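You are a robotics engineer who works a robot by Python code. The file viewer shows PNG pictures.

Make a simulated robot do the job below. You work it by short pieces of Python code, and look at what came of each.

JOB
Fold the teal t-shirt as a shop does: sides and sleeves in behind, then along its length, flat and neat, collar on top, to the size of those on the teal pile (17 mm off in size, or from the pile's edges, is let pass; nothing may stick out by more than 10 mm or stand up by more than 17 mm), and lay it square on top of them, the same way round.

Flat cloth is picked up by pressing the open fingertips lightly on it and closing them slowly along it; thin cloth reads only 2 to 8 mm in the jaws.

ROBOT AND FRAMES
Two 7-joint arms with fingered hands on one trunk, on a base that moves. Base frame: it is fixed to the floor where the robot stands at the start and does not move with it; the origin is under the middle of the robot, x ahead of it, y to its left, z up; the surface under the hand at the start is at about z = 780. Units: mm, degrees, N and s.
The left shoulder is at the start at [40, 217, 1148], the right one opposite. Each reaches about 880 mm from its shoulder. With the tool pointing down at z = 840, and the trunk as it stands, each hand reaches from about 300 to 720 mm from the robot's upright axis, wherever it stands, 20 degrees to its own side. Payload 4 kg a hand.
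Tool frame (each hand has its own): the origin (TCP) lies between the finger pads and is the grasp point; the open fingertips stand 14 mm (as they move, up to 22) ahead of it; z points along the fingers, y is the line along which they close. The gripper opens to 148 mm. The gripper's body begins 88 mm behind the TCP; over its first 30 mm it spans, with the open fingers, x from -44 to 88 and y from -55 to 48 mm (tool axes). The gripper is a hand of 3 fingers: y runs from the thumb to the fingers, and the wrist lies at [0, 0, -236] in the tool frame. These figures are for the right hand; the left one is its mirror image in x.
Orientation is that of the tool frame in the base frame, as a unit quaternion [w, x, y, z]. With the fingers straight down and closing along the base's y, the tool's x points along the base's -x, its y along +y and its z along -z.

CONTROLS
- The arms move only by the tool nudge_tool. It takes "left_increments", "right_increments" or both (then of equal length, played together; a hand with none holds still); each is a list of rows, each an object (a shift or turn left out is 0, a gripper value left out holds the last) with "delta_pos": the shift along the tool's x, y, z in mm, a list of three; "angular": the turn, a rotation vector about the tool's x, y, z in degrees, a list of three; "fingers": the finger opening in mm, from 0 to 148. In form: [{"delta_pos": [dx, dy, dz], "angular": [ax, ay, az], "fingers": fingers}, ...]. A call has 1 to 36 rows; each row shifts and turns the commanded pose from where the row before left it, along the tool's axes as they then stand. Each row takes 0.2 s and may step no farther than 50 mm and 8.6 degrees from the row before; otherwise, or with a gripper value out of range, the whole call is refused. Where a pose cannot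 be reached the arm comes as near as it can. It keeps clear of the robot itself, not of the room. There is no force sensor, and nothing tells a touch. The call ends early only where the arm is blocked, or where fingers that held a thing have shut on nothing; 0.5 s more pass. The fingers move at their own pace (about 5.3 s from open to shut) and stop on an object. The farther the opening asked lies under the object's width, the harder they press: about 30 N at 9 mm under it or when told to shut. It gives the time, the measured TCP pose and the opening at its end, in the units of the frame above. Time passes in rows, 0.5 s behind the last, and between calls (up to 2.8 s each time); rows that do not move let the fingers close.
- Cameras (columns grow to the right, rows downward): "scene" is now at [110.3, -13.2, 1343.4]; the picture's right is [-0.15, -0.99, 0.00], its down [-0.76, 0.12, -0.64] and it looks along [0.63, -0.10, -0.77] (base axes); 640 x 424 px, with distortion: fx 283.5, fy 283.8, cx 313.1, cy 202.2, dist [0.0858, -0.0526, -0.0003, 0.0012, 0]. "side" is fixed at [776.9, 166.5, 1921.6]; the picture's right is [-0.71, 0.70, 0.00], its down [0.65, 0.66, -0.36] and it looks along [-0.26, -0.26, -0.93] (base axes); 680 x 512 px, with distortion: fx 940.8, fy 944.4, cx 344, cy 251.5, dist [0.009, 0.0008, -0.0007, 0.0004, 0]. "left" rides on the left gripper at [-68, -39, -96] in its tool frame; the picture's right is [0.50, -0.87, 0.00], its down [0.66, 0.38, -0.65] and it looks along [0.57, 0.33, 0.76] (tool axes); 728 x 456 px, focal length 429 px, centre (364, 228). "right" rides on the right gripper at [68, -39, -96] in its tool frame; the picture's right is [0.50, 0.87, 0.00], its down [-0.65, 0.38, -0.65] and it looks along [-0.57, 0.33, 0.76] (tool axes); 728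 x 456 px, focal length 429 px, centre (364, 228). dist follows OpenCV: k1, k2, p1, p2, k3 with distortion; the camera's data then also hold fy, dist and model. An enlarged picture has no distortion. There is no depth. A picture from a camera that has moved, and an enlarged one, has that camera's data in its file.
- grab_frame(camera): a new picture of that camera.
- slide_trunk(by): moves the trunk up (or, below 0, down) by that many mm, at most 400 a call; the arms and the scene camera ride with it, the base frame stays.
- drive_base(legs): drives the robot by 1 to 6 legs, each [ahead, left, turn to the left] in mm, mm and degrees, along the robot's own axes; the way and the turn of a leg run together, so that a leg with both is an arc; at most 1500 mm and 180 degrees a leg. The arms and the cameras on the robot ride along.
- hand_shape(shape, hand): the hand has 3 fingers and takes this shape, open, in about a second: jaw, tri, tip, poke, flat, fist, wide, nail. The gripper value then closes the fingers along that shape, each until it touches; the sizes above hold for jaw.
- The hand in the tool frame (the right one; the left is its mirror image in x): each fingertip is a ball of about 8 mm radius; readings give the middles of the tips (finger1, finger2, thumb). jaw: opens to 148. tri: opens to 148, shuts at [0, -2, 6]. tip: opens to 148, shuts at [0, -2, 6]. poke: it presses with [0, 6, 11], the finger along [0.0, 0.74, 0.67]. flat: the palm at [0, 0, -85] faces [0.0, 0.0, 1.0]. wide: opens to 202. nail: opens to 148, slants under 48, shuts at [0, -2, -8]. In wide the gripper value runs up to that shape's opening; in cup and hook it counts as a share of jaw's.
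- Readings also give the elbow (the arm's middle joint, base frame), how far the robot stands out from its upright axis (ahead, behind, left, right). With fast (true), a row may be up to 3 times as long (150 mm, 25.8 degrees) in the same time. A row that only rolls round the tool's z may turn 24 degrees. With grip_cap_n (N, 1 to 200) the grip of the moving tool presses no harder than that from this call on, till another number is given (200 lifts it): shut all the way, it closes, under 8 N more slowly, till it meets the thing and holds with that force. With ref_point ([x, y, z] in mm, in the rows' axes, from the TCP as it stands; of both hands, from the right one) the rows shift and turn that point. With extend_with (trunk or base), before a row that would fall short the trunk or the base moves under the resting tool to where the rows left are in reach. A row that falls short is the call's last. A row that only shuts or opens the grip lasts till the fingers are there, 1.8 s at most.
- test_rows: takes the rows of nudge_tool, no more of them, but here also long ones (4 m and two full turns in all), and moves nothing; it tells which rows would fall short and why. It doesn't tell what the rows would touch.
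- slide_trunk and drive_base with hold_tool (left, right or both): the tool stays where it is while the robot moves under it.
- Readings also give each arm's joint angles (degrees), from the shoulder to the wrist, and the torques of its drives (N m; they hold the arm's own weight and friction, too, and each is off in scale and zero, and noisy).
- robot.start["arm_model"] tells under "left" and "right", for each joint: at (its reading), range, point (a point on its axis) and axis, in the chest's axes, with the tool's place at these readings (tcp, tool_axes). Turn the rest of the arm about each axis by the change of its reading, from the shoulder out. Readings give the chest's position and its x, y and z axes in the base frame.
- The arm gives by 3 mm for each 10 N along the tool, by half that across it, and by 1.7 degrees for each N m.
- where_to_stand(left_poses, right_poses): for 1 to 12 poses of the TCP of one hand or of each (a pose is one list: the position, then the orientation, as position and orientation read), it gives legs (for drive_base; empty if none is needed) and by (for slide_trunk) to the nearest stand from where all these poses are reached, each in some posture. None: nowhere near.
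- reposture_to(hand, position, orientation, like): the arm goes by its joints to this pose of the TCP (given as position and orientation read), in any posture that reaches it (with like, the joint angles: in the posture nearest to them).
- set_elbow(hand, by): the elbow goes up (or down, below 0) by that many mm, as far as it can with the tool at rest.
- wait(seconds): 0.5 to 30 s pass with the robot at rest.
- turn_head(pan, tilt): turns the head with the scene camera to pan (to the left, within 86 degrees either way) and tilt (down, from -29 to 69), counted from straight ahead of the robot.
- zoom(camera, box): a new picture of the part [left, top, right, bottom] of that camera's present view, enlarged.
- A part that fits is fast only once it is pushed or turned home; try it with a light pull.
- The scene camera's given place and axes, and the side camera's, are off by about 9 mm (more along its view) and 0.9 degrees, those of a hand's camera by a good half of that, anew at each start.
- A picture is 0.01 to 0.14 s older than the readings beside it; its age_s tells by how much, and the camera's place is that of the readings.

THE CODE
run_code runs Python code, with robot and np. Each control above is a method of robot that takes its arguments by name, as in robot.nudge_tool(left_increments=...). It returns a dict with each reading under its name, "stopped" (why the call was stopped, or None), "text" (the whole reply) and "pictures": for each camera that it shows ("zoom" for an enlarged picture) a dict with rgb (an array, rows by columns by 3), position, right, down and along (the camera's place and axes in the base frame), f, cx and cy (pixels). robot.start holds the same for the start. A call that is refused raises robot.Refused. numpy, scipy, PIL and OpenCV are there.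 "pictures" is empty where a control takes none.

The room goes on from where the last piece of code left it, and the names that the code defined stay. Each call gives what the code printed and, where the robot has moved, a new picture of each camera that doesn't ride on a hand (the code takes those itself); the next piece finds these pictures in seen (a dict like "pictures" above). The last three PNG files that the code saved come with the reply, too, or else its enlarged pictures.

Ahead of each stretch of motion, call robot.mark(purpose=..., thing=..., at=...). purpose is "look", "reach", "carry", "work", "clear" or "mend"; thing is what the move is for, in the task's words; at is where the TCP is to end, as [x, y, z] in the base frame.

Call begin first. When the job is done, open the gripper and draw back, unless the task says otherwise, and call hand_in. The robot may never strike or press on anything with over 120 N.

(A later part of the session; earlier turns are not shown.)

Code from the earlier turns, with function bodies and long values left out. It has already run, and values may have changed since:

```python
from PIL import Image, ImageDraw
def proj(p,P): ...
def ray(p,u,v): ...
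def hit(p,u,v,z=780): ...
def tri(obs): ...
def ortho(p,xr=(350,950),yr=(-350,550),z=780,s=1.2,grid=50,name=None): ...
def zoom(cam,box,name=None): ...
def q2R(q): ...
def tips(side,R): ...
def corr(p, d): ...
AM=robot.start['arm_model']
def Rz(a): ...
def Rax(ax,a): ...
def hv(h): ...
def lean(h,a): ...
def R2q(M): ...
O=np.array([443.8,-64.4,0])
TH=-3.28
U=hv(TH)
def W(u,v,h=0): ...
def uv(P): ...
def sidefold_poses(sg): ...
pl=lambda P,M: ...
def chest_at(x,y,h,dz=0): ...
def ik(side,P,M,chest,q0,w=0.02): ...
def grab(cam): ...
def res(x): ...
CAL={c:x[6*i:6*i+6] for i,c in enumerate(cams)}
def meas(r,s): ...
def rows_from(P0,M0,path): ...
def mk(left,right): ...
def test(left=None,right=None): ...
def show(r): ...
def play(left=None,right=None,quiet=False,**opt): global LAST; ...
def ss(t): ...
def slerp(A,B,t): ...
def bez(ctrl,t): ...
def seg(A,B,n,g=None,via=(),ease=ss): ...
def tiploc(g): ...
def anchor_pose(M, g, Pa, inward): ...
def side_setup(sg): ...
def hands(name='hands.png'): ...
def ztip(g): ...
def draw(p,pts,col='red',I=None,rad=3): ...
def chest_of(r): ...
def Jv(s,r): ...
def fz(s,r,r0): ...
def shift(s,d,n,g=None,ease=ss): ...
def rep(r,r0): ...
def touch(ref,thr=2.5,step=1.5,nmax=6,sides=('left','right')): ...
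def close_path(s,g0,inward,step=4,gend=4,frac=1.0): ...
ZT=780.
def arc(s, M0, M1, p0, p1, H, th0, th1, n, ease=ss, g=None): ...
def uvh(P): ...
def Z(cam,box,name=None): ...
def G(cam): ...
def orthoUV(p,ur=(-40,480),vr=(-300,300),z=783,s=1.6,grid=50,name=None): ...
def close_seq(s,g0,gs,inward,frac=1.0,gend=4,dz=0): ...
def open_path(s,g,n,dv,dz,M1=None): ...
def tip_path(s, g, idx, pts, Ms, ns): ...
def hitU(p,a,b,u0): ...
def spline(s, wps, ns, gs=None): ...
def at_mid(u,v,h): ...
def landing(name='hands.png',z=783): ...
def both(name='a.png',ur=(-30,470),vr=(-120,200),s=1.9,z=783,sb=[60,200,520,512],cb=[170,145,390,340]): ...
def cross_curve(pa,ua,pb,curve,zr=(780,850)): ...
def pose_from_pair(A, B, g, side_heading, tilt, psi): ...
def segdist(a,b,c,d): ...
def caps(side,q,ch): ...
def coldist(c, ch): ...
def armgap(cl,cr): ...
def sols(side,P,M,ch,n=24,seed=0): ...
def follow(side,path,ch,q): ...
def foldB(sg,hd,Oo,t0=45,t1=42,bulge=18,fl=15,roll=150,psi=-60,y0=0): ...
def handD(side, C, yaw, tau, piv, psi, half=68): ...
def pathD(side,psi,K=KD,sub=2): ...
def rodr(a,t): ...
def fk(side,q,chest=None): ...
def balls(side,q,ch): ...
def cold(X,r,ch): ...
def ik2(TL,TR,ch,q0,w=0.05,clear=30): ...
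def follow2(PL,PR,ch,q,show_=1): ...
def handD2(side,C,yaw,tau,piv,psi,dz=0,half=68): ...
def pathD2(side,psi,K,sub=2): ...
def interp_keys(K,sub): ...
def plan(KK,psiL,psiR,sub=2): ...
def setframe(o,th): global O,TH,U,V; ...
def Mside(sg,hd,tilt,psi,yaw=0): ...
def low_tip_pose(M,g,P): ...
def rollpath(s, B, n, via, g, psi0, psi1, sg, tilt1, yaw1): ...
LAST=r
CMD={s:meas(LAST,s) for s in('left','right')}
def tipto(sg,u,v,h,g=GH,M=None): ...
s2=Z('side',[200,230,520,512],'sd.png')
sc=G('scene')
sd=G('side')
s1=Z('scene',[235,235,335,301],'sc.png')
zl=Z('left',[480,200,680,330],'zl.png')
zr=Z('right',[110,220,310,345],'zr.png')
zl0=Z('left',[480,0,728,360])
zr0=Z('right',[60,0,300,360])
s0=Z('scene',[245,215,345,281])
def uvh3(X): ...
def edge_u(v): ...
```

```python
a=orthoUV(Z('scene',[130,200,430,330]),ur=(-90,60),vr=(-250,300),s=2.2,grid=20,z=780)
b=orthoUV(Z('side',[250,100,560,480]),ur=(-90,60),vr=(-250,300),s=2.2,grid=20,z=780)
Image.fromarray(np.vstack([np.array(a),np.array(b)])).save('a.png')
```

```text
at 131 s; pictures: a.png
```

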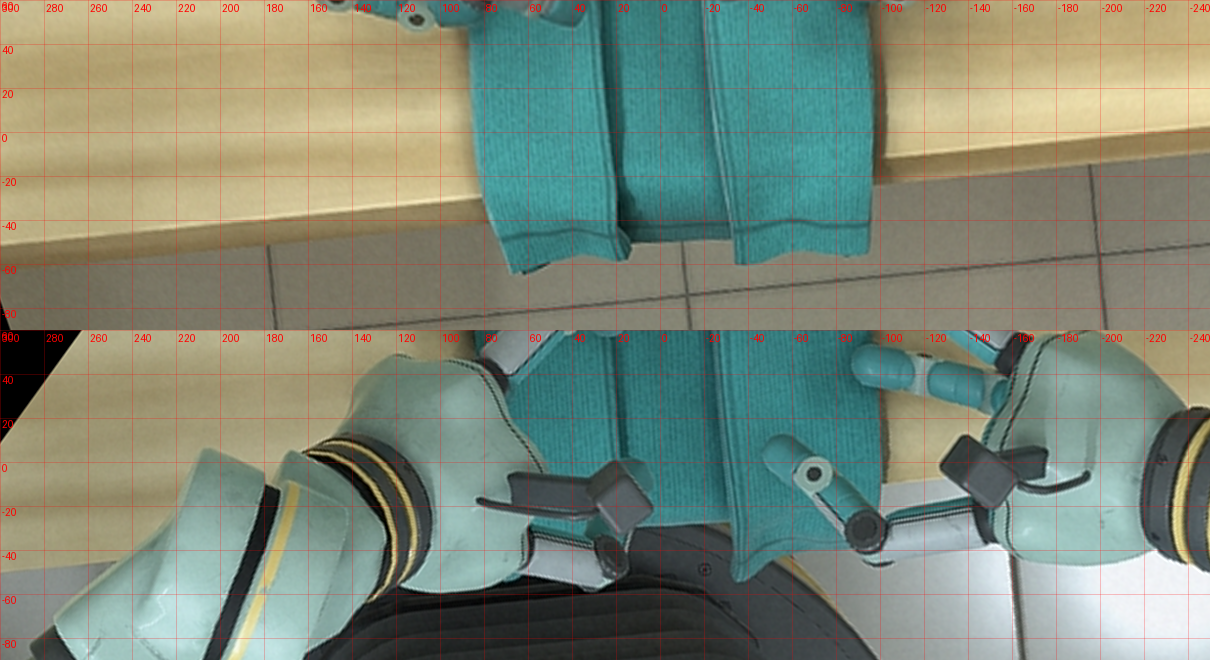

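```python
Oold,THold=O.copy(),TH
o=W(-20.2,-8); setframe(np.r_[o[:2],0],-3.3); print(O,TH)
SG={'left':1,'right':-1}
def uvh3(X): return np.r_[uv(X),X[2]-ZT].round(1)
def tipsuv(P,M,g): return [uvh3(P+M@t) for t in tiploc(g)]
MC={s:Mside(SG[s],TH,55,-60,12) for s in SG}
for s in SG:
    P,M=low_tip_pose(MC[s],84,W(-17,SG[s]*110,-28)); print(s,uvh3(P),tipsuv(P,M,84),'now',uvh3(CMD[s][0]),tipsuv(*CMD[s],64))
print([k for k in LAST.keys()])
```

```text
[404.20246614 -56.67564045   0.        ] -3.3
left [-12.   86.3  16.1] [array([-17., 110., -28.]), array([34.3, 76.9, 33.4]), array([-50.4,  58.9,  33.4])] now [71.5 55.6 60.8] [array([70.3, 81.7, 30. ]), array([106.9,  38.6,  70.1]), array([37.7, 35.6, 70.1])]
right [-12.  -86.3  16.1] [array([ 34.3, -76.9,  33.4]), array([ -17., -110.,  -28.]), array([-50.4, -58.9,  33.4])] now [ 70.5 -59.1  60.8] [array([108.5, -49.3,  70.1]), array([ 64.4, -84.5,  30. ]), array([ 41.1, -33.1,  70.1])]
['stopped', 'text', 'time', 'left_position', 'left_orientation', 'left_finger_gap', 'left_shape', 'left_fingertips', 'left_joint angles', 'left_joint torques', 'left_elbow', 'right_position', 'right_orientation', 'right_finger_gap', 'right_shape', 'right_fingertips', 'right_joint angles', 'right_joint torques', 'right_elbow', "left joints allow a turn about the tool's z of", "right joints allow a turn about the tool's z of", 'trunk travel left (down, up)', 'robot x, y, heading', 'stands out', 'chest position', 'chest axes', 'head pan, tilt', 'pictures']
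at 131 s; pictures: none, as the robot has not moved
```

```python
PP={}
for s in SG:
    sg=SG[s]
    w=[low_tip_pose(slerp(CMD[s][1],MC[s],.55),76,W(25,sg*100,35)),low_tip_pose(MC[s],84,W(-19,sg*113,22)),low_tip_pose(MC[s],84,W(-20,sg*113,-28))]
    PP[s]=spline(s,w,[3,3,4],84)
    print([tipsuv(P,M,84)[0 if sg>0 else 1] for P,M,g in PP[s]])
test(PP['left'],PP['right'])
q0=np.r_[LAST['left_joint angles'],LAST['right_joint angles']]
qs=follow2([p[:2] for p in PP['left']],[p[:2] for p in PP['right']],chest_of(LAST),q0,3)
```

```text
[array([61.2, 91. , 25.2]), array([42.8, 97.1, 29.9]), array([ 24.7, 102.6,  32. ]), array([  7. , 107.5,  30. ]), array([-10.6, 111.9,  26.5]), array([-19., 113.,  22.]), array([-19.4, 113. ,  12. ]), array([-19.8, 113. ,  -5. ]), array([-19.9, 113. , -20.9]), array([-20., 113., -28.])]
[array([ 56. , -93.2,  25.2]), array([ 40.5, -97.9,  29.9]), array([  24.4, -102.6,   32. ]), array([   7.1, -107.2,   30. ]), array([ -10.7, -111.7,   26.5]), array([ -19., -113.,   22.]), array([ -19.4, -113. ,   12. ]), array([ -19.8, -113. ,   -5. ]), array([ -19.9, -113. ,  -20.9]), array([ -20., -113.,  -28.])]
left_increments 10 max step 20.2 2.9
right_increments 10 max step 19.4 2.4
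every row is in reach
left fingertips at the last pose, as now bent (base frame): [[430.0, 23.0, 809.0], [391.0, 52.0, 760.0], [362.0, 13.0, 810.0]]
right fingertips at the last pose, as now bent (base frame): [[420.0, -138.0, 809.0], [378.0, -162.0, 760.0], [354.0, -120.0, 809.0]]
0 [  73.   43.  -90.  102.  -91.   50. -113.] [  77.   45.  -97.  108. -100.   40.  -91.] e 0.0 col 156 arm 83 (7, 7)
3 [  66.   54.  -87.  116.  -96.   40. -103.] [  70.   54.  -93.  118. -100.   35.  -92.] e 0.0 col 155 arm 131 (7, 7)
6 [  58.   58.  -85.  120.  -98.   32. -100.] [ 62.  58. -90. 120. -98.  29. -98.] e 0.0 col 130 arm 151 (7, 7)
9 [  53.   56.  -85.  115.  -96.   29. -105.] [  56.   56.  -89.  116.  -96.   27. -104.] e 0.0 col 129 arm 151 (7, 7)
at 131 s; pictures: scene, side
```

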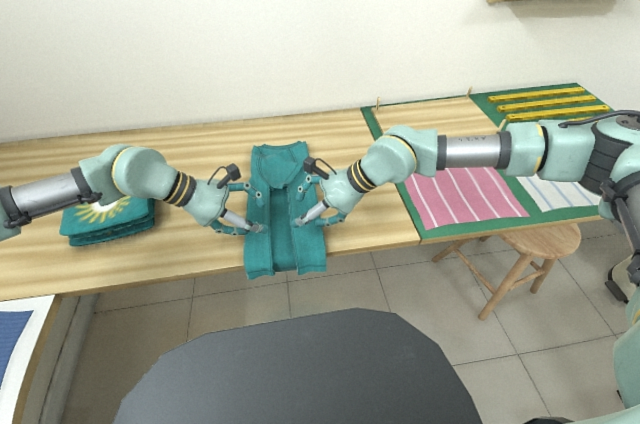

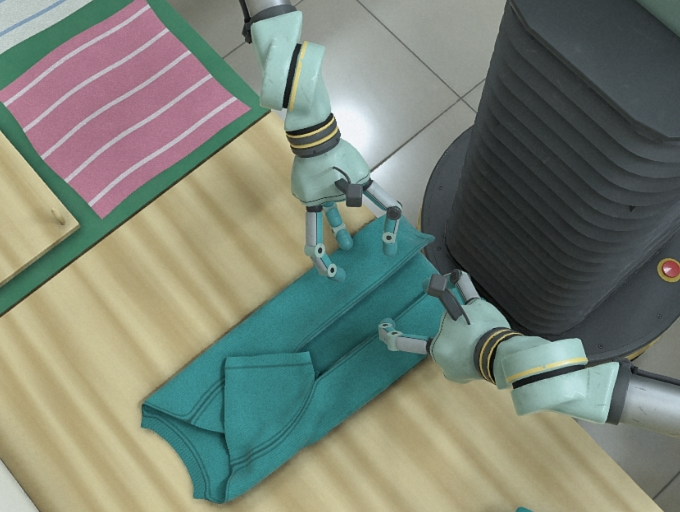

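```python
for s in SG:
    sg=SG[s]
    w=[low_tip_pose(slerp(CMD[s][1],MC[s],.55),76,W(28,sg*100,42)),low_tip_pose(MC[s],84,W(-20,sg*113,24)),low_tip_pose(MC[s],84,W(-20,sg*113,-28))]
    PP[s]=spline(s,w,[3,3,4],84)
robot.mark(purpose='reach',thing='hem corners of the teal t-shirt',at=PP['left'][-1][0].round().tolist())
r=play(PP['left'],PP['right']); REF=r
a,b=hands('hands.png'); s1=Z('scene',[215,215,355,308],'sc.png')
```

```text
left [393.9  33.6 796.7] err [-0.5  0.3  0.6] [ 0.   0.2 -0.1] gap 83.2 tipz [np.float64(812.9), np.float64(752.3), np.float64(814.7)] tq [10.71, 3.32, 7.23, 1.23, 0.07, -0.56, 0.09]
right [ 383.5 -145.2  796.6] err [-0.6 -0.3  0.5] [ 0.  -0.1 -0.2] gap 83.2 tipz [np.float64(813.5), np.float64(751.9), np.float64(813.1)] tq [9.87, 3.0, 6.18, 1.98, 0.16, -0.56, 0.03]
t 133.1 stopped None
at 133 s; pictures: scene, side, hands.png, sc.png
```

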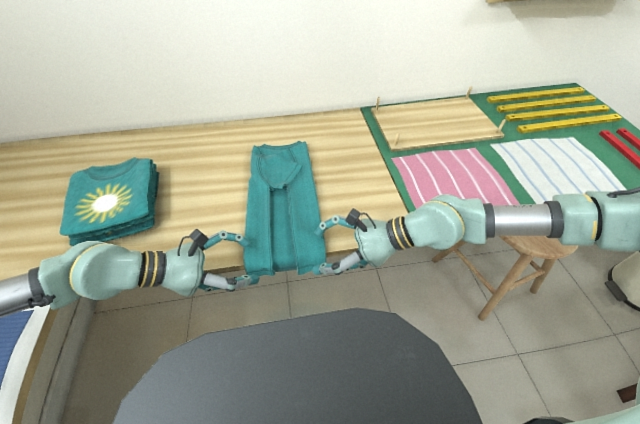

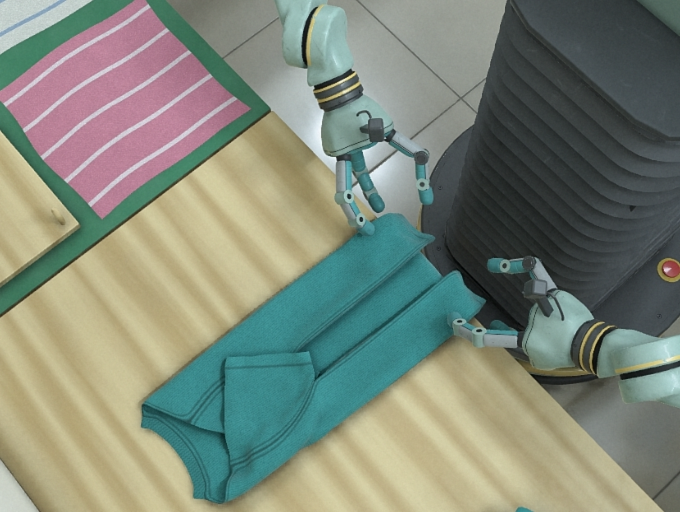

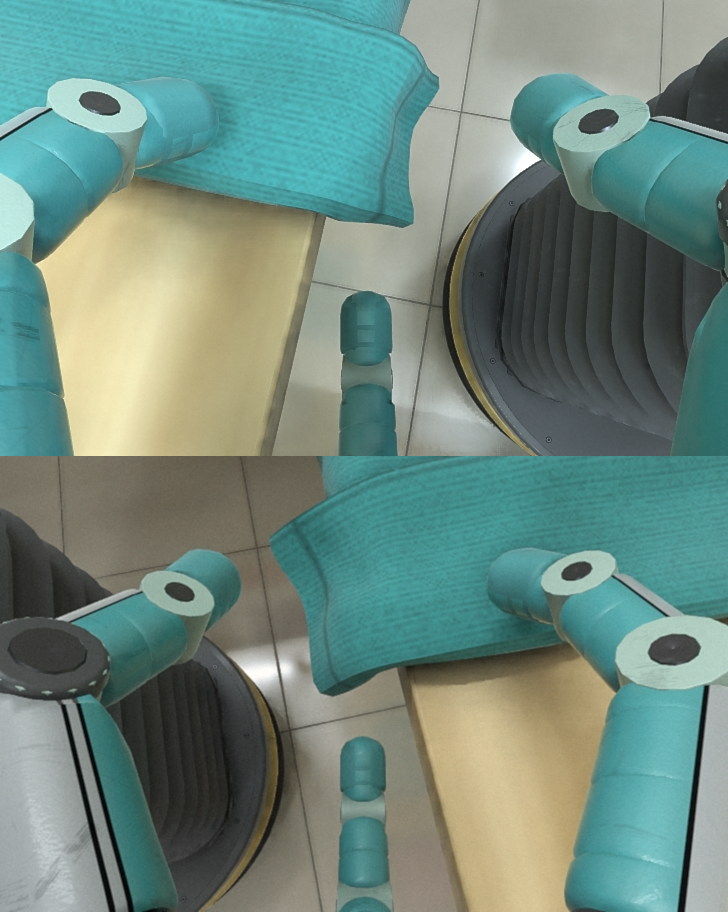

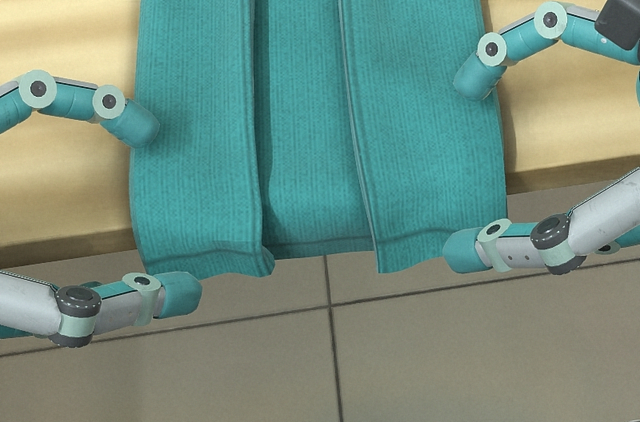

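```python
al=Z('left',[260,120,500,330],'zl.png'); ar=Z('right',[240,130,480,340],'zr.png')
a=G('left'); b=G('right')
for nm,obs in dict(Lout=[(zl,412,313),(a,412,224)],Rout=[(zr,215,340),(b,316,230)],Rout2=[(zr,245,370),(b,330,239)],Lin=[(s0,185,385),(zr0,165,120),(a,438,85)],Rin=[(s0,340,383),(zl0,600,55),(b,271,82)]).items():
    X,e=tri(obs); print(nm,uvh3(X),np.round(e,1))
print('edge L',[uvh3(hit(a,*p,780)) for p in [(316,212),(262,455)]],[uvh3(hit(a,*p,760)) for p in [(326,215),(272,455)]])
print('edge R',[uvh3(hit(b,*p,780)) for p in [(408,210),(476,455)]],[uvh3(hit(b,*p,760)) for p in [(398,212),(462,455)]])
print(uvh3(a['position']),uvh3(b['position']))
for s,p in(('left',a),('right',b)): print([ (uvh3(t),proj(p,t).round(0)) for t in tips(s,LAST)])
```

```text
Lout [-31.1  81.   -6.6] [1.3 1.3]
Rout [-31.5 -81.4 -24.4] [0.5 0.5]
Rout2 [-27.  -86.3 -21.7] [0.9 0.9]
Lin [-27.   25.7 -15.9] [3.1 4.9 5.2]
Rin [-39.1 -26.   -3.6] [3.5 3.  3.4]
edge L [array([ 1.5, 86.3,  0. ]), array([ -0.1, 159.7,   0. ])] [array([  0.9,  81.5, -20. ]), array([ -0.2, 164.7, -20. ])]
edge R [array([  1.6, -87.9,   0. ]), array([   3.3, -165.2,    0. ])] [array([  1.2, -82.6, -20. ]), array([   2.4, -170. ,  -20. ])]
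[-21.3 121.6 134.6] [ -22.7 -124.7  138.6]
[(array([30.7, 79.8, 32.9]), array([199., 130.])), (array([-20.8, 112.5, -27.7]), array([366., 311.])), (array([-53.7,  62.6,  34.7]), array([534., 129.]))]
[(array([ 30.3, -79.6,  33.5]), array([517., 124.])), (array([ -20.3, -112.8,  -28.1]), array([360., 303.])), (array([-53.5, -61.5,  33.1]), array([199., 124.]))]
at 133 s; pictures: zl.png, zr.png
```

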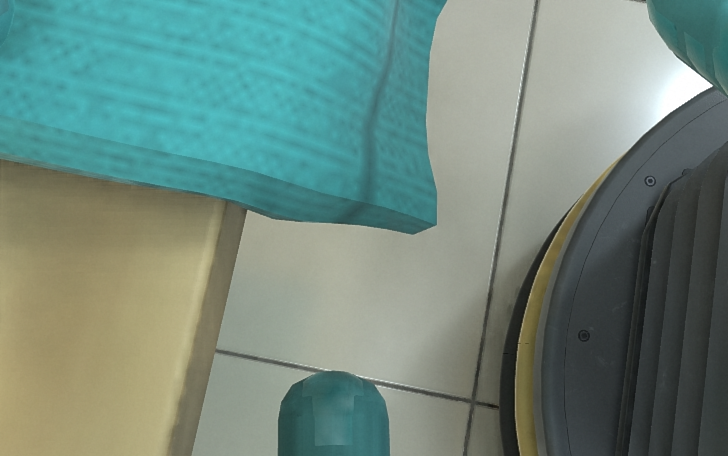

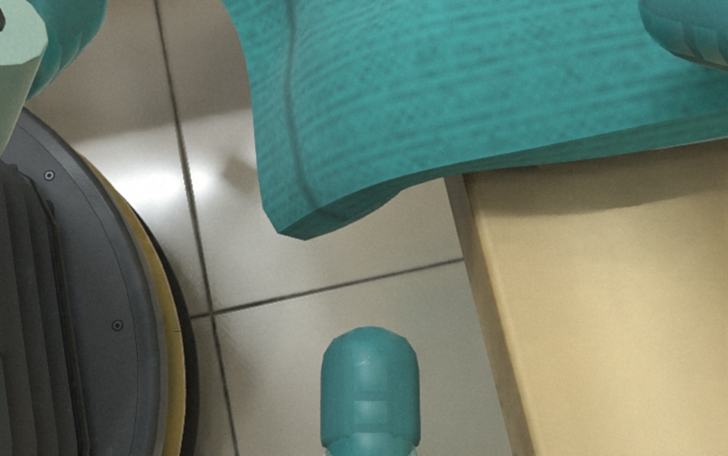

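```python
for ps in(-70,-50):
    M=Mside(1,TH,55,ps,10); print(ps,tipsuv(*low_tip_pose(M,84,W(-12,67,-35)),84))
M=Mside(-1,TH,55,-70,10); print(tipsuv(*low_tip_pose(M,84,W(-12,-67,-35)),84))
```

```text
-70 [array([-12.,  67., -35.]), array([25.3, 26.2, 31.7]), array([-60.2,  19.9,  19.3])]
-50 [array([-12.,  67., -35.]), array([49.4, 39.2, 19.3]), array([-33.1,  15.9,  31.7])]
[array([ 25.3, -26.2,  31.7]), array([-12., -67., -35.]), array([-60.2, -19.9,  19.3])]
at 133 s; pictures: none, as the robot has not moved
```

```python
MC={s:Mside(SG[s],TH,55,-70,10) for s in SG}
for s in SG:
    sg=SG[s]
    w=[low_tip_pose(slerp(CMD[s][1],MC[s],.7),84,W(-13,sg*98,-36)),low_tip_pose(MC[s],84,W(-12,sg*68,-35))]
    PP[s]=spline(s,w,[3,4],84)
robot.mark(purpose='reach',thing='hem corners of the teal t-shirt',at=PP['left'][-1][0].round().tolist())
r=play(PP['left'],PP['right'])
print([uvh3(CMD[s][0]) for s in SG])
a,b=hands('hands.png'); s1=Z('scene',[215,215,355,308],'sc.png')
```

```text
left [390.5 -12.4 788.9] err [0.2 0.4 0.5] [0.1 0.  0.1] gap 83.2 tipz [np.float64(811.0), np.float64(745.1), np.float64(800.3)] tq [11.31, 2.84, 7.45, 1.4, 0.03, -0.62, 0.18]
right [384.8 -99.4 788.3] err [-0.5 -0.7 -0.1] [ 0.3 -0.   0. ] gap 83.2 tipz [np.float64(811.0), np.float64(744.1), np.float64(798.5)] tq [11.56, 2.28, 6.1, 2.04, 0.17, -0.64, 0.04]
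t 134.9 stopped None
[array([-16.4,  43. ,   8.4]), array([-16.4, -43. ,   8.4])]
at 135 s; pictures: scene, side, hands.png, sc.png
```

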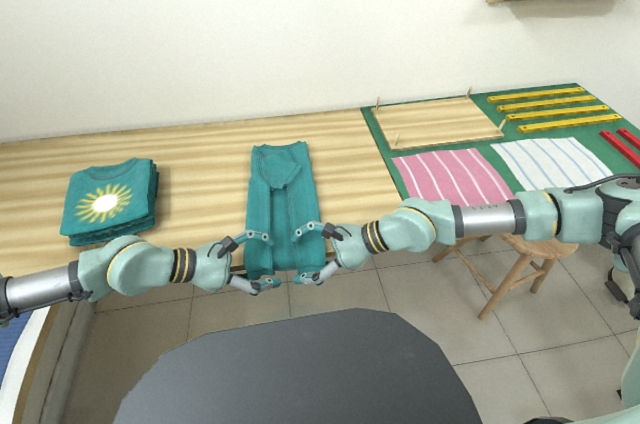

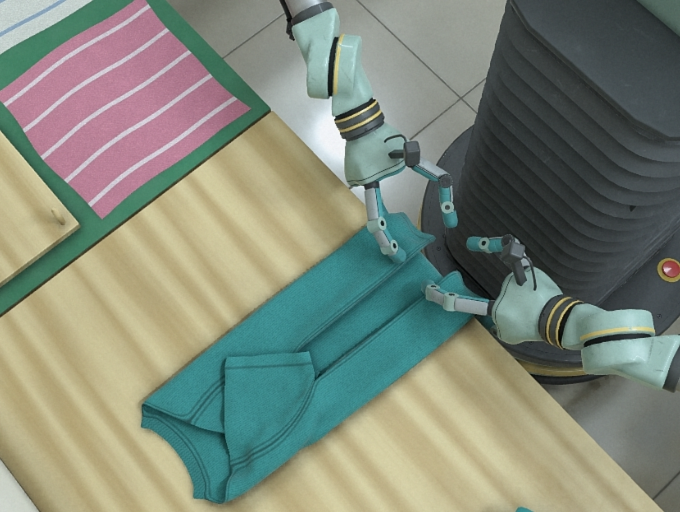

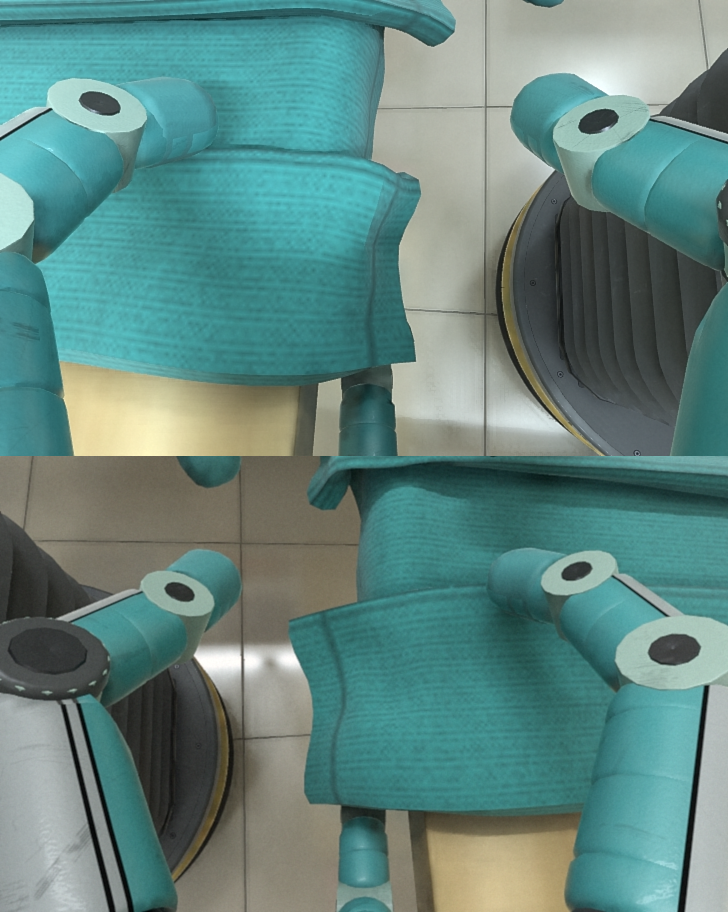

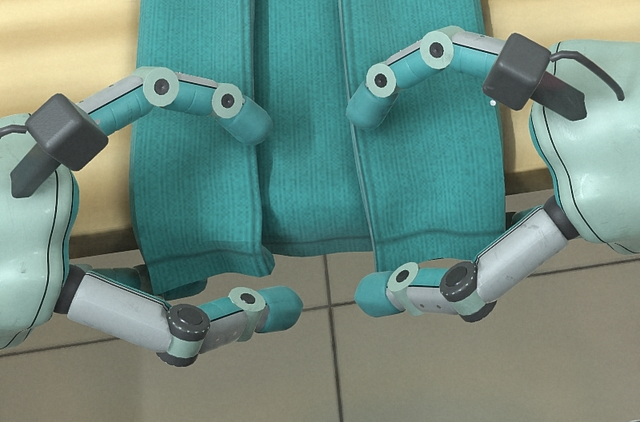

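```python
gs=[78,72,66,60,54,49,44,39,34,29,24,19,14,8,2,0,0,0]
for s in SG:
    sg=SG[s]; M=MC[s]; out=[]
    for g in gs:
        ge=max(g,12); f=(84-ge)/72
        out.append((*low_tip_pose(M,ge,W(-12,sg*(68+1*f),-35+30*f)),float(g)))
    PP[s]=out
print(uvh3(PP['left'][-1][0]),tipsuv(*PP['left'][-1][:2],12))
robot.mark(purpose='reach',thing='hem corners of the teal t-shirt',at=PP['left'][-1][0].round().tolist())
r=play(PP['left'],PP['right'],grip_cap_n=12)
a,b=hands('hands.png'); s1=Z('scene',[215,215,355,308],'sc.png')
```

```text
[-13.8  65.1   9.4] [array([-12.,  69.,  -5.]), array([-1.6, 57.6, 13.7]), array([-25.5,  55.8,  10.2])]
left [394.1   9.2 790.3] err [-0.1  0.   0.9] [0.1 0.  0.1] gap 12.9 tipz [np.float64(794.5), np.float64(780.4), np.float64(791.5)] tq [11.51, 4.03, 6.82, 1.45, 0.07, -0.33, 0.15]
right [ 385.8 -121.5  789.8] err [-0.9 -0.6  0.4] [0.2 0.1 0.1] gap 14.4 tipz [np.float64(793.4), np.float64(779.1), np.float64(790.8)] tq [10.55, 4.14, 5.93, 1.64, 0.18, -0.33, 0.0]
t 139.2 stopped None
at 139 s; pictures: scene, side, hands.png, sc.png
```

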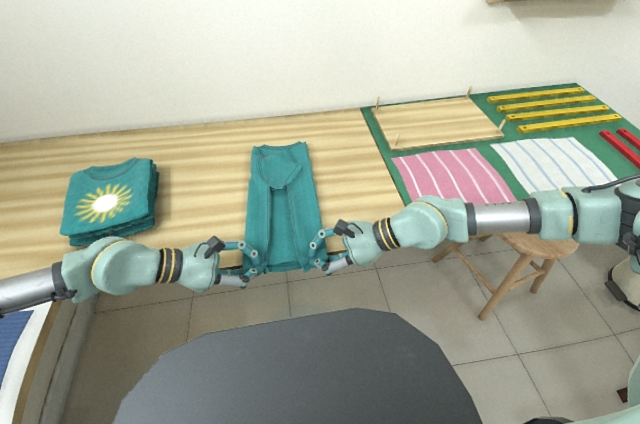

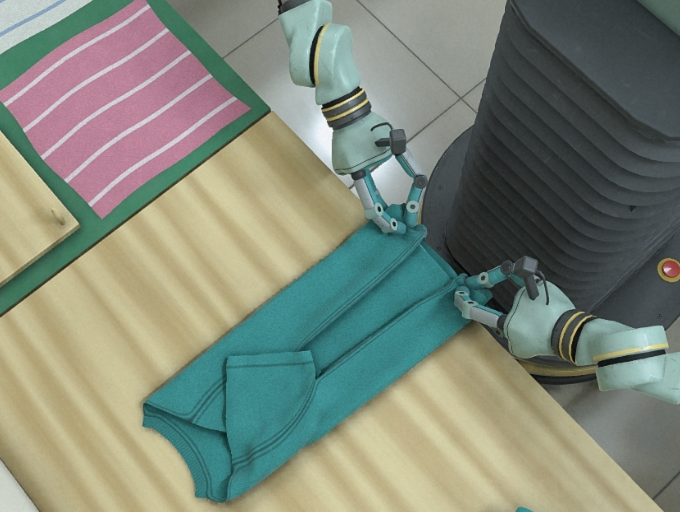

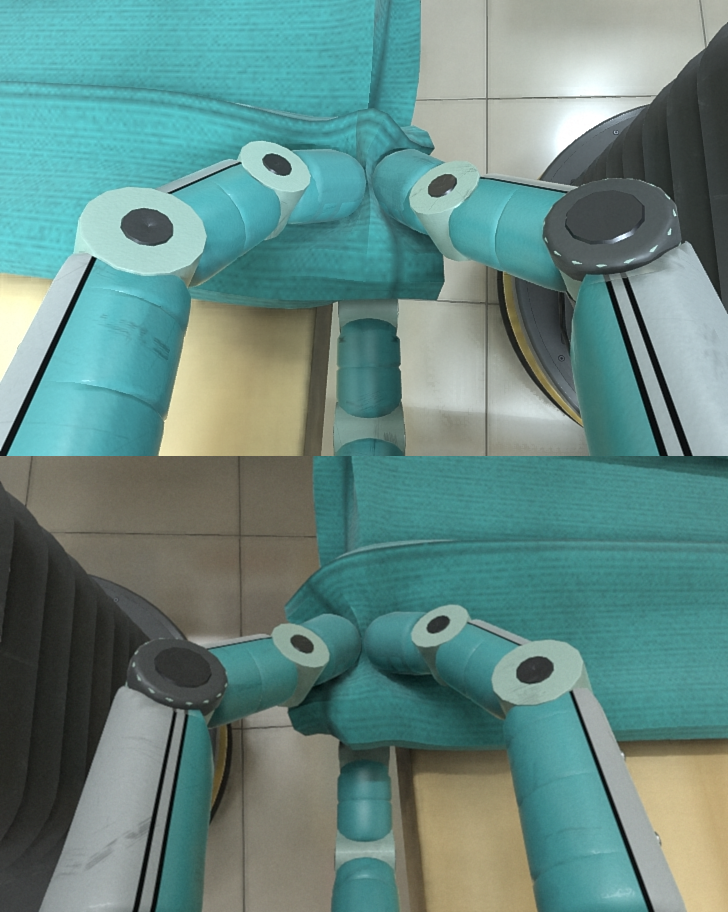

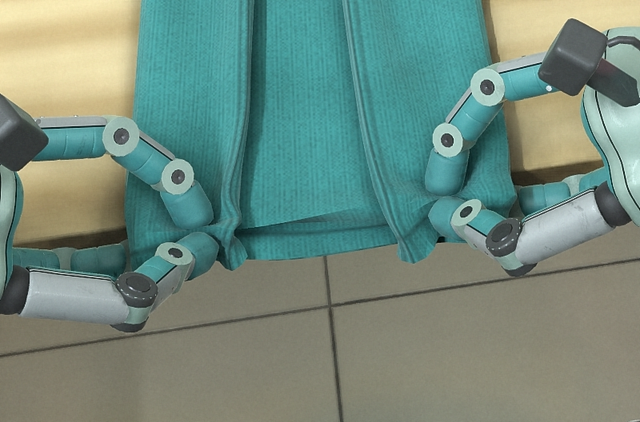

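```python
print(LAST['robot x, y, heading'],LAST['chest position'],AM['left']['range'])
def poseB(s,u,h,tilt,psi,yaw,half=65,v0=0): 
    sg=SG[s]; return (W(u,v0+sg*half,h),Mside(sg,TH,tilt,psi,yaw))
KB=[(-120,9,55,-70,10),(-160,70,52,-45,8),(-180,135,52,-20,6),(-130,185,56,5,8),(-45,212,58,25,12),(45,188,55,45,17),(110,130,49,65,21),(135,70,45,82,24),(138,38,42,90,25)]
for bx in(-130,-160):
    print(bx); q=np.r_[LAST['left_joint angles'],LAST['right_joint angles']]
    KB[0]=(-14+bx+23.6,)+KB[0][1:]
    qs=follow2([poseB('left',*k) for k in KB],[poseB('right',*k) for k in KB],chest_at(bx,-30,-3.4),q,1)
```

```text
[-23.4, -36.0, -3.4] [-17.7, -34.4, 1147.3] [[-66.0, 170.0], [-23.0, 147.0], [-147.0, 147.0], [2.0, 144.0], [-164.0, 164.0], [-164.0, 164.0], [-172.0, 172.0]]
-130
0 [  58.   53.  -91.  114.  -95.   26. -114.] [  64.   51.  -99.  114.  -94.   21. -110.] e 0.0 col 129 arm 103 (7, 7)
1 [  59.   57.  -85.  128. -111.   39.  -74.] [  64.   55.  -91.  128. -112.   36.  -69.] e 0.2 col 92 arm 101 (7, 7)
2 [  64.   59.  -79.  136. -108.   47.  -46.] [  69.   58.  -84.  136. -109.   44.  -43.] e 0.1 col 73 arm 101 (7, 7)
3 [ 68.  58. -72. 128. -96.  49. -28.] [ 71.  57. -77. 128. -96.  46. -26.] e 0.0 col 122 arm 105 (7, 7)
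4 [ 71.  52. -70. 113. -89.  52. -16.] [ 74.  51. -74. 113. -88.  49. -14.] e 0.0 col 179 arm 106 (7, 7)
5 [ 74.  43. -73.  94. -89.  55.  -3.] [ 76.  42. -77.  94. -87.  53.  -2.] e 0.0 col 158 arm 101 (7, 7)
6 [ 74.  34. -77.  76. -91.  57.  11.] [ 76.  33. -80.  76. -88.  55.  12.] e 0.0 col 133 arm 94 (7, 7)
7 [ 72.  28. -79.  65. -92.  56.  26.] [ 73.  27. -82.  65. -90.  54.  27.] e 0.0 col 112 arm 88 (7, 7)
8 [ 71.  26. -81.  61. -94.  55.  34.] [ 72.  25. -84.  61. -91.  53.  35.] e 0.0 col 103 arm 84 (7, 7)
-160
0 [  58.   53.  -91.  114.  -95.   26. -115.] [  64.   51. -100.  114.  -95.   21. -109.] e 0.0 col 129 arm 103 (7, 7)
1 [  64.   55.  -87.  122. -102.   38.  -81.] [  69.   53.  -94.  122. -103.   33.  -76.] e 0.2 col 122 arm 101 (7, 7)
2 [  69.   58.  -82.  130. -101.   45.  -52.] [  74.   56.  -89.  130. -102.   41.  -48.] e 0.1 col 103 arm 101 (7, 7)
3 [ 72.  56. -77. 122. -90.  48. -34.] [ 76.  54. -82. 122. -89.  44. -32.] e 0.0 col 151 arm 105 (7, 7)
4 [ 76.  50. -75. 106. -83.  51. -23.] [ 79.  48. -79. 106. -81.  48. -21.] e 0.0 col 176 arm 106 (7, 7)
5 [ 78.  40. -78.  86. -82.  55. -10.] [ 80.  39. -81.  86. -80.  52.  -9.] e 0.0 col 154 arm 101 (7, 7)
6 [ 78.  30. -81.  65. -82.  58.   2.] [ 79.  29. -85.  65. -79.  55.   3.] e 0.0 col 126 arm 94 (7, 7)
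7 [ 75.  23. -83.  52. -83.  57.  15.] [ 76.  22. -87.  52. -80.  55.  16.] e 0.0 col 102 arm 88 (7, 7)
8 [ 74.  20. -85.  47. -84.  57.  22.] [ 75.  19. -88.  47. -81.  55.  23.] e 0.0 col 90 arm 84 (7, 7)
at 139 s; pictures: none, as the robot has not moved
```

```python
robot.mark(purpose='work',thing='teal t-shirt: draw it to the edge for the length fold',at=(CMD['left'][0]-135*U).round().tolist())
r=robot.drive_base(legs=[[-135,0,0]]); LAST=r; CMD={s:meas(r,s) for s in SG}
print(r['robot x, y, heading'],r['stopped'],[uvh3(CMD[s][0]) for s in SG],r['left_finger_gap'],r['right_finger_gap'],r['time'])
both('a.png',ur=(-200,330),vr=(-160,160),s=1.7,z=788,sb=[100,130,560,512],cb=[200,120,400,290])
```

```text
[-155.5, -25.2, -3.2] None [array([-149.6,   65.7,   10.6]), array([-149.9,  -65.7,   10.9])] 12.9 14.4 141.0
at 141 s; pictures: scene, side, a.png
```

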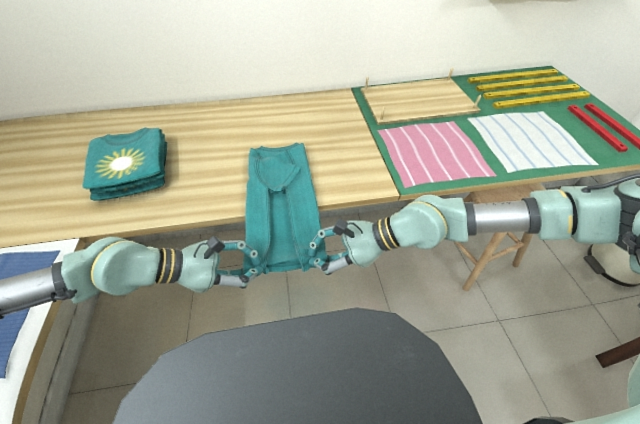

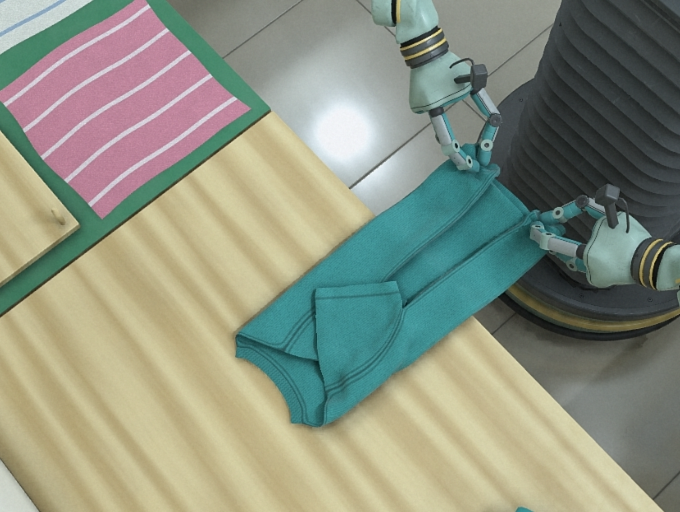

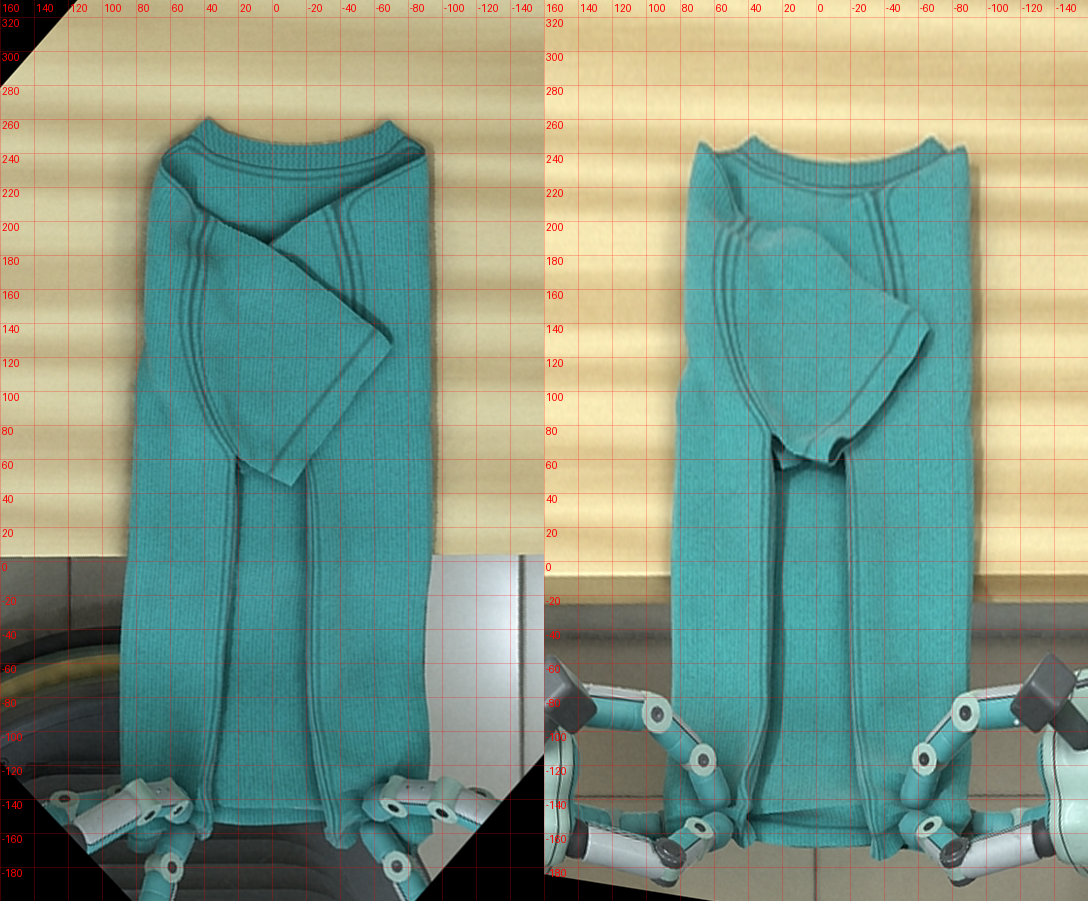

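```python
for s in SG:
    PP[s]=spline(s,[poseB(s,-172,60,53,-45,8,65,-1),poseB(s,-185,120,52,-18,6,64,-2)],[5,6])
test(PP['left'],PP['right'])
robot.mark(purpose='work',thing='teal t-shirt: fold along its length',at=PP['left'][-1][0].round().tolist())
r=play(PP['left'],PP['right'])
both('a.png',ur=(-120,260),vr=(-160,160),s=1.9,z=785,sb=[160,130,560,432],cb=[200,120,400,290])
```

```text
left_increments 11 max step 14.3 4.8
right_increments 11 max step 14.2 4.8
every row is in reach
left fingertips at the last pose, as now bent (base frame): [[234.0, 13.0, 897.0], [218.0, 16.0, 893.0], [221.0, 6.0, 906.0]]
right fingertips at the last pose, as now bent (base frame): [[226.0, -111.0, 896.0], [209.0, -113.0, 890.0], [215.0, -103.0, 905.0]]
left [224.2  15.6 899.6] err [ 1.1 -0.3 -0.4] [ 0.1  0.2 -0. ] gap 12.9 tipz [np.float64(897.4), np.float64(892.4), np.float64(905.4)] tq [11.62, 3.57, 7.55, 0.24, 0.21, -0.36, 0.13]
right [ 216.7 -111.4  900.1] err [1.  0.5 0.1] [-0.2  0.3  0.2] gap 14.1 tipz [np.float64(897.1), np.float64(890.7), np.float64(905.4)] tq [10.23, 1.88, 6.56, 1.13, 0.3, -0.52, -0.08]
t 146.2 stopped None
at 146 s; pictures: scene, side, a.png
```

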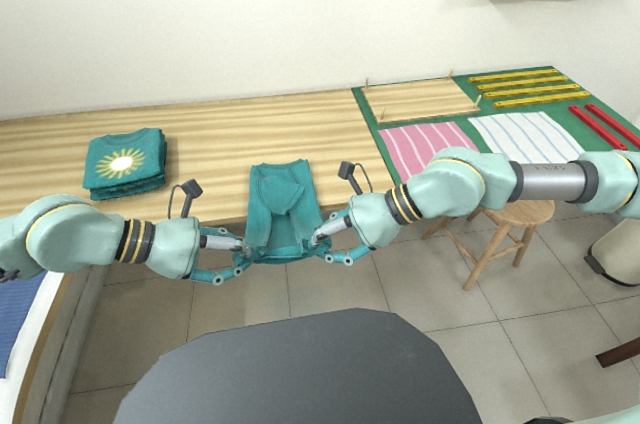

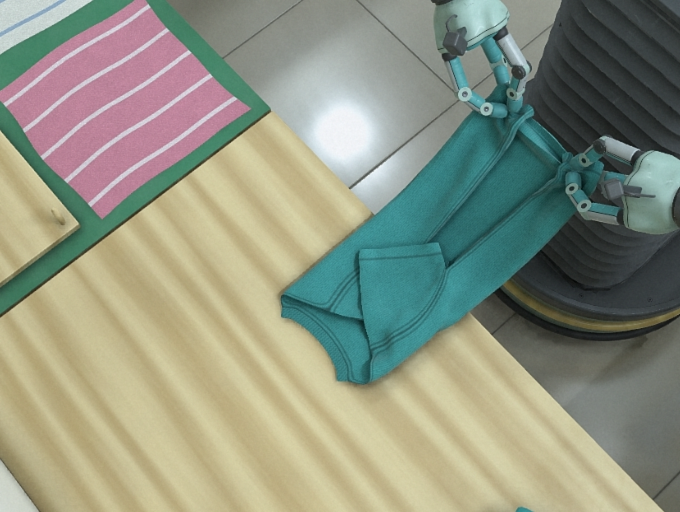

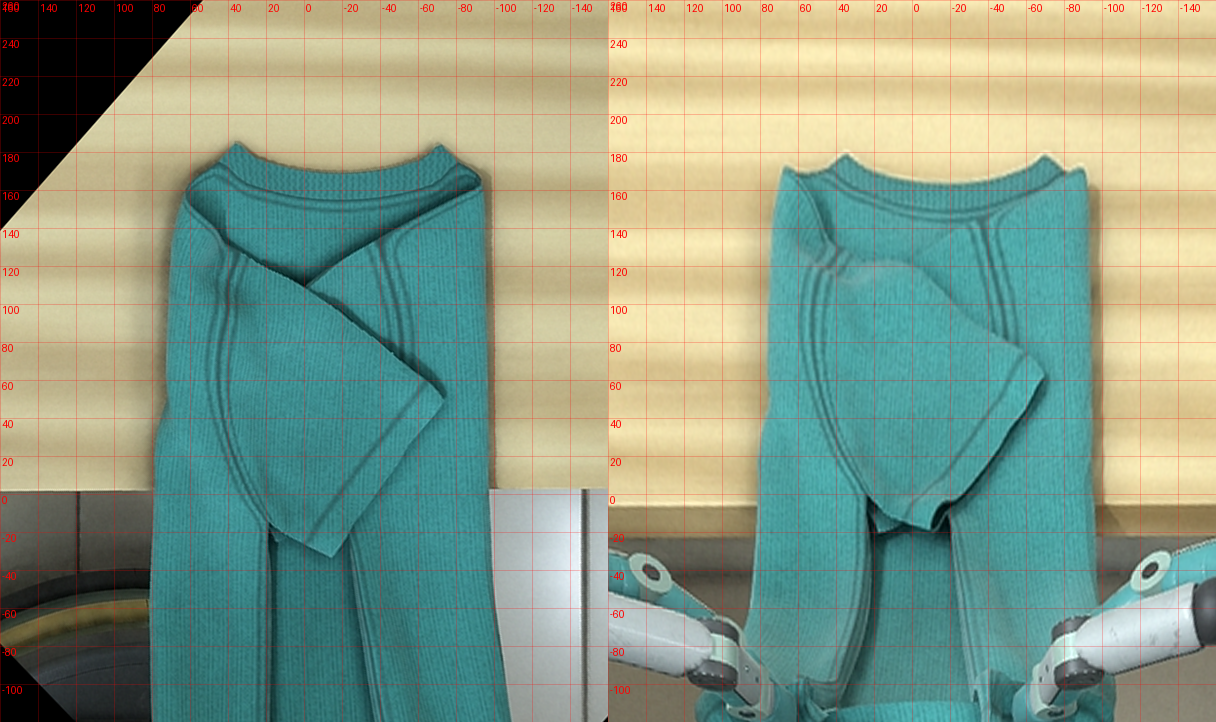

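```python
KB=[(-130,172,55,5,5,63,-3),(-45,203,57,27,7,62,-5),(45,183,55,48,11,61,-6),(108,126,50,68,16,60,-8),(132,72,46,84,19,59,-8.5),(135,44,44,90,20,58,-8.5)]
for s in SG:
    PP[s]=spline(s,[poseB(s,*k) for k in KB],[4,4,4,4,4,3])
test(PP['left'],PP['right'])
q=np.r_[LAST['left_joint angles'],LAST['right_joint angles']]
qs=follow2([p[:2] for p in PP['left']],[p[:2] for p in PP['right']],chest_of(LAST),q,3)
print(qs[-1].round(0),tipsuv(*PP['left'][-1][:2],13))
```

```text
left_increments 23 max step 24.9 6.0
right_increments 23 max step 24.8 6.0
every row is in reach
left fingertips at the last pose, as now bent (base frame): [[539.0, -12.0, 814.0], [540.0, -25.0, 826.0], [554.0, -15.0, 820.0]]
right fingertips at the last pose, as now bent (base frame): [[531.0, -132.0, 814.0], [533.0, -119.0, 826.0], [546.0, -133.0, 821.0]]
0 [  66.   57.  -81.  129. -103.   45.  -45.] [  72.   57.  -89.  129. -100.   40.  -44.] e 0.0 col 102 arm 100 (7, 7)
3 [ 70.  53. -76. 120. -90.  50. -39.] [ 75.  54. -82. 120. -86.  47. -39.] e 0.0 col 152 arm 100 (7, 7)
6 [ 74.  49. -75. 107. -82.  55. -31.] [ 78.  50. -80. 107. -78.  52. -33.] e 0.0 col 173 arm 100 (7, 7)
9 [ 77.  42. -77.  92. -79.  58. -23.] [ 79.  43. -80.  91. -75.  56. -25.] e 0.0 col 159 arm 98 (7, 7)
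12 [ 78.  34. -79.  76. -78.  60. -14.] [ 80.  35. -82.  75. -74.  59. -16.] e 0.0 col 141 arm 93 (7, 7)
15 [ 77.  27. -82.  61. -78.  61.  -4.] [ 79.  28. -84.  60. -74.  60.  -6.] e 0.0 col 120 arm 87 (7, 7)
18 [ 76.  22. -83.  50. -78.  61.   4.] [ 77.  23. -85.  50. -75.  61.   2.] e 0.0 col 101 arm 81 (7, 7)
21 [ 74.  18. -84.  44. -79.  60.  11.] [ 74.  19. -86.  44. -76.  60.   9.] e 0.0 col 88 arm 76 (7, 7)
[ 74.  18. -84.  44. -80.  60.  13.  74.  19. -86.  43. -77.  60.  11.] [array([132.6,  35. ,  48.8]), array([126.4,  52. ,  31.4]), array([149.9,  50.9,  40.1])]
at 146 s; pictures: scene, side
```

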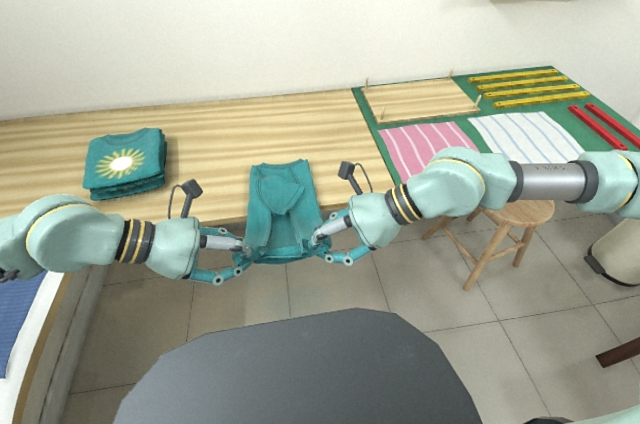

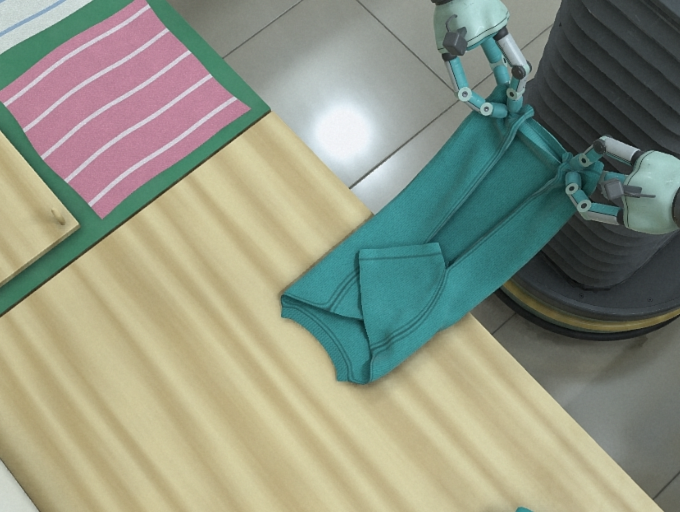

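```python
KB=[(-130,172,55,5,5,63,-3),(-45,203,57,27,6,62,-5),(45,183,55,48,9,61,-6),(108,126,50,70,12,60,-8)]
for s in SG:
    PP[s]=spline(s,[poseB(s,*k) for k in KB],[4,4,4,5])
robot.mark(purpose='work',thing='teal t-shirt: fold along its length',at=PP['left'][-1][0].round().tolist())
r=play(PP['left'],PP['right'])
a,b=hands('hands.png'); s1=Z('scene',[215,130,355,245],'sc.png'); s2=Z('side',[220,150,540,410],'sd.png')
```

```text
left [515.5 -11.  904.7] err [ 0.5 -0.  -1.3] [ 0.2  0.1 -0.1] gap 12.9 tipz [np.float64(895.2), np.float64(906.9), np.float64(904.8)] tq [19.63, 1.15, 7.5, 0.24, 0.37, -0.25, 0.14]
right [ 509.1 -130.3  904.5] err [ 1.   0.5 -1.5] [-0.2  0.1  0.1] gap 13.7 tipz [np.float64(895.1), np.float64(906.6), np.float64(905.1)] tq [19.22, 0.92, 6.47, 0.63, 0.55, -0.26, 0.0]
t 150.9 stopped None
at 151 s; pictures: scene, side, hands.png, sc.png, sd.png
```

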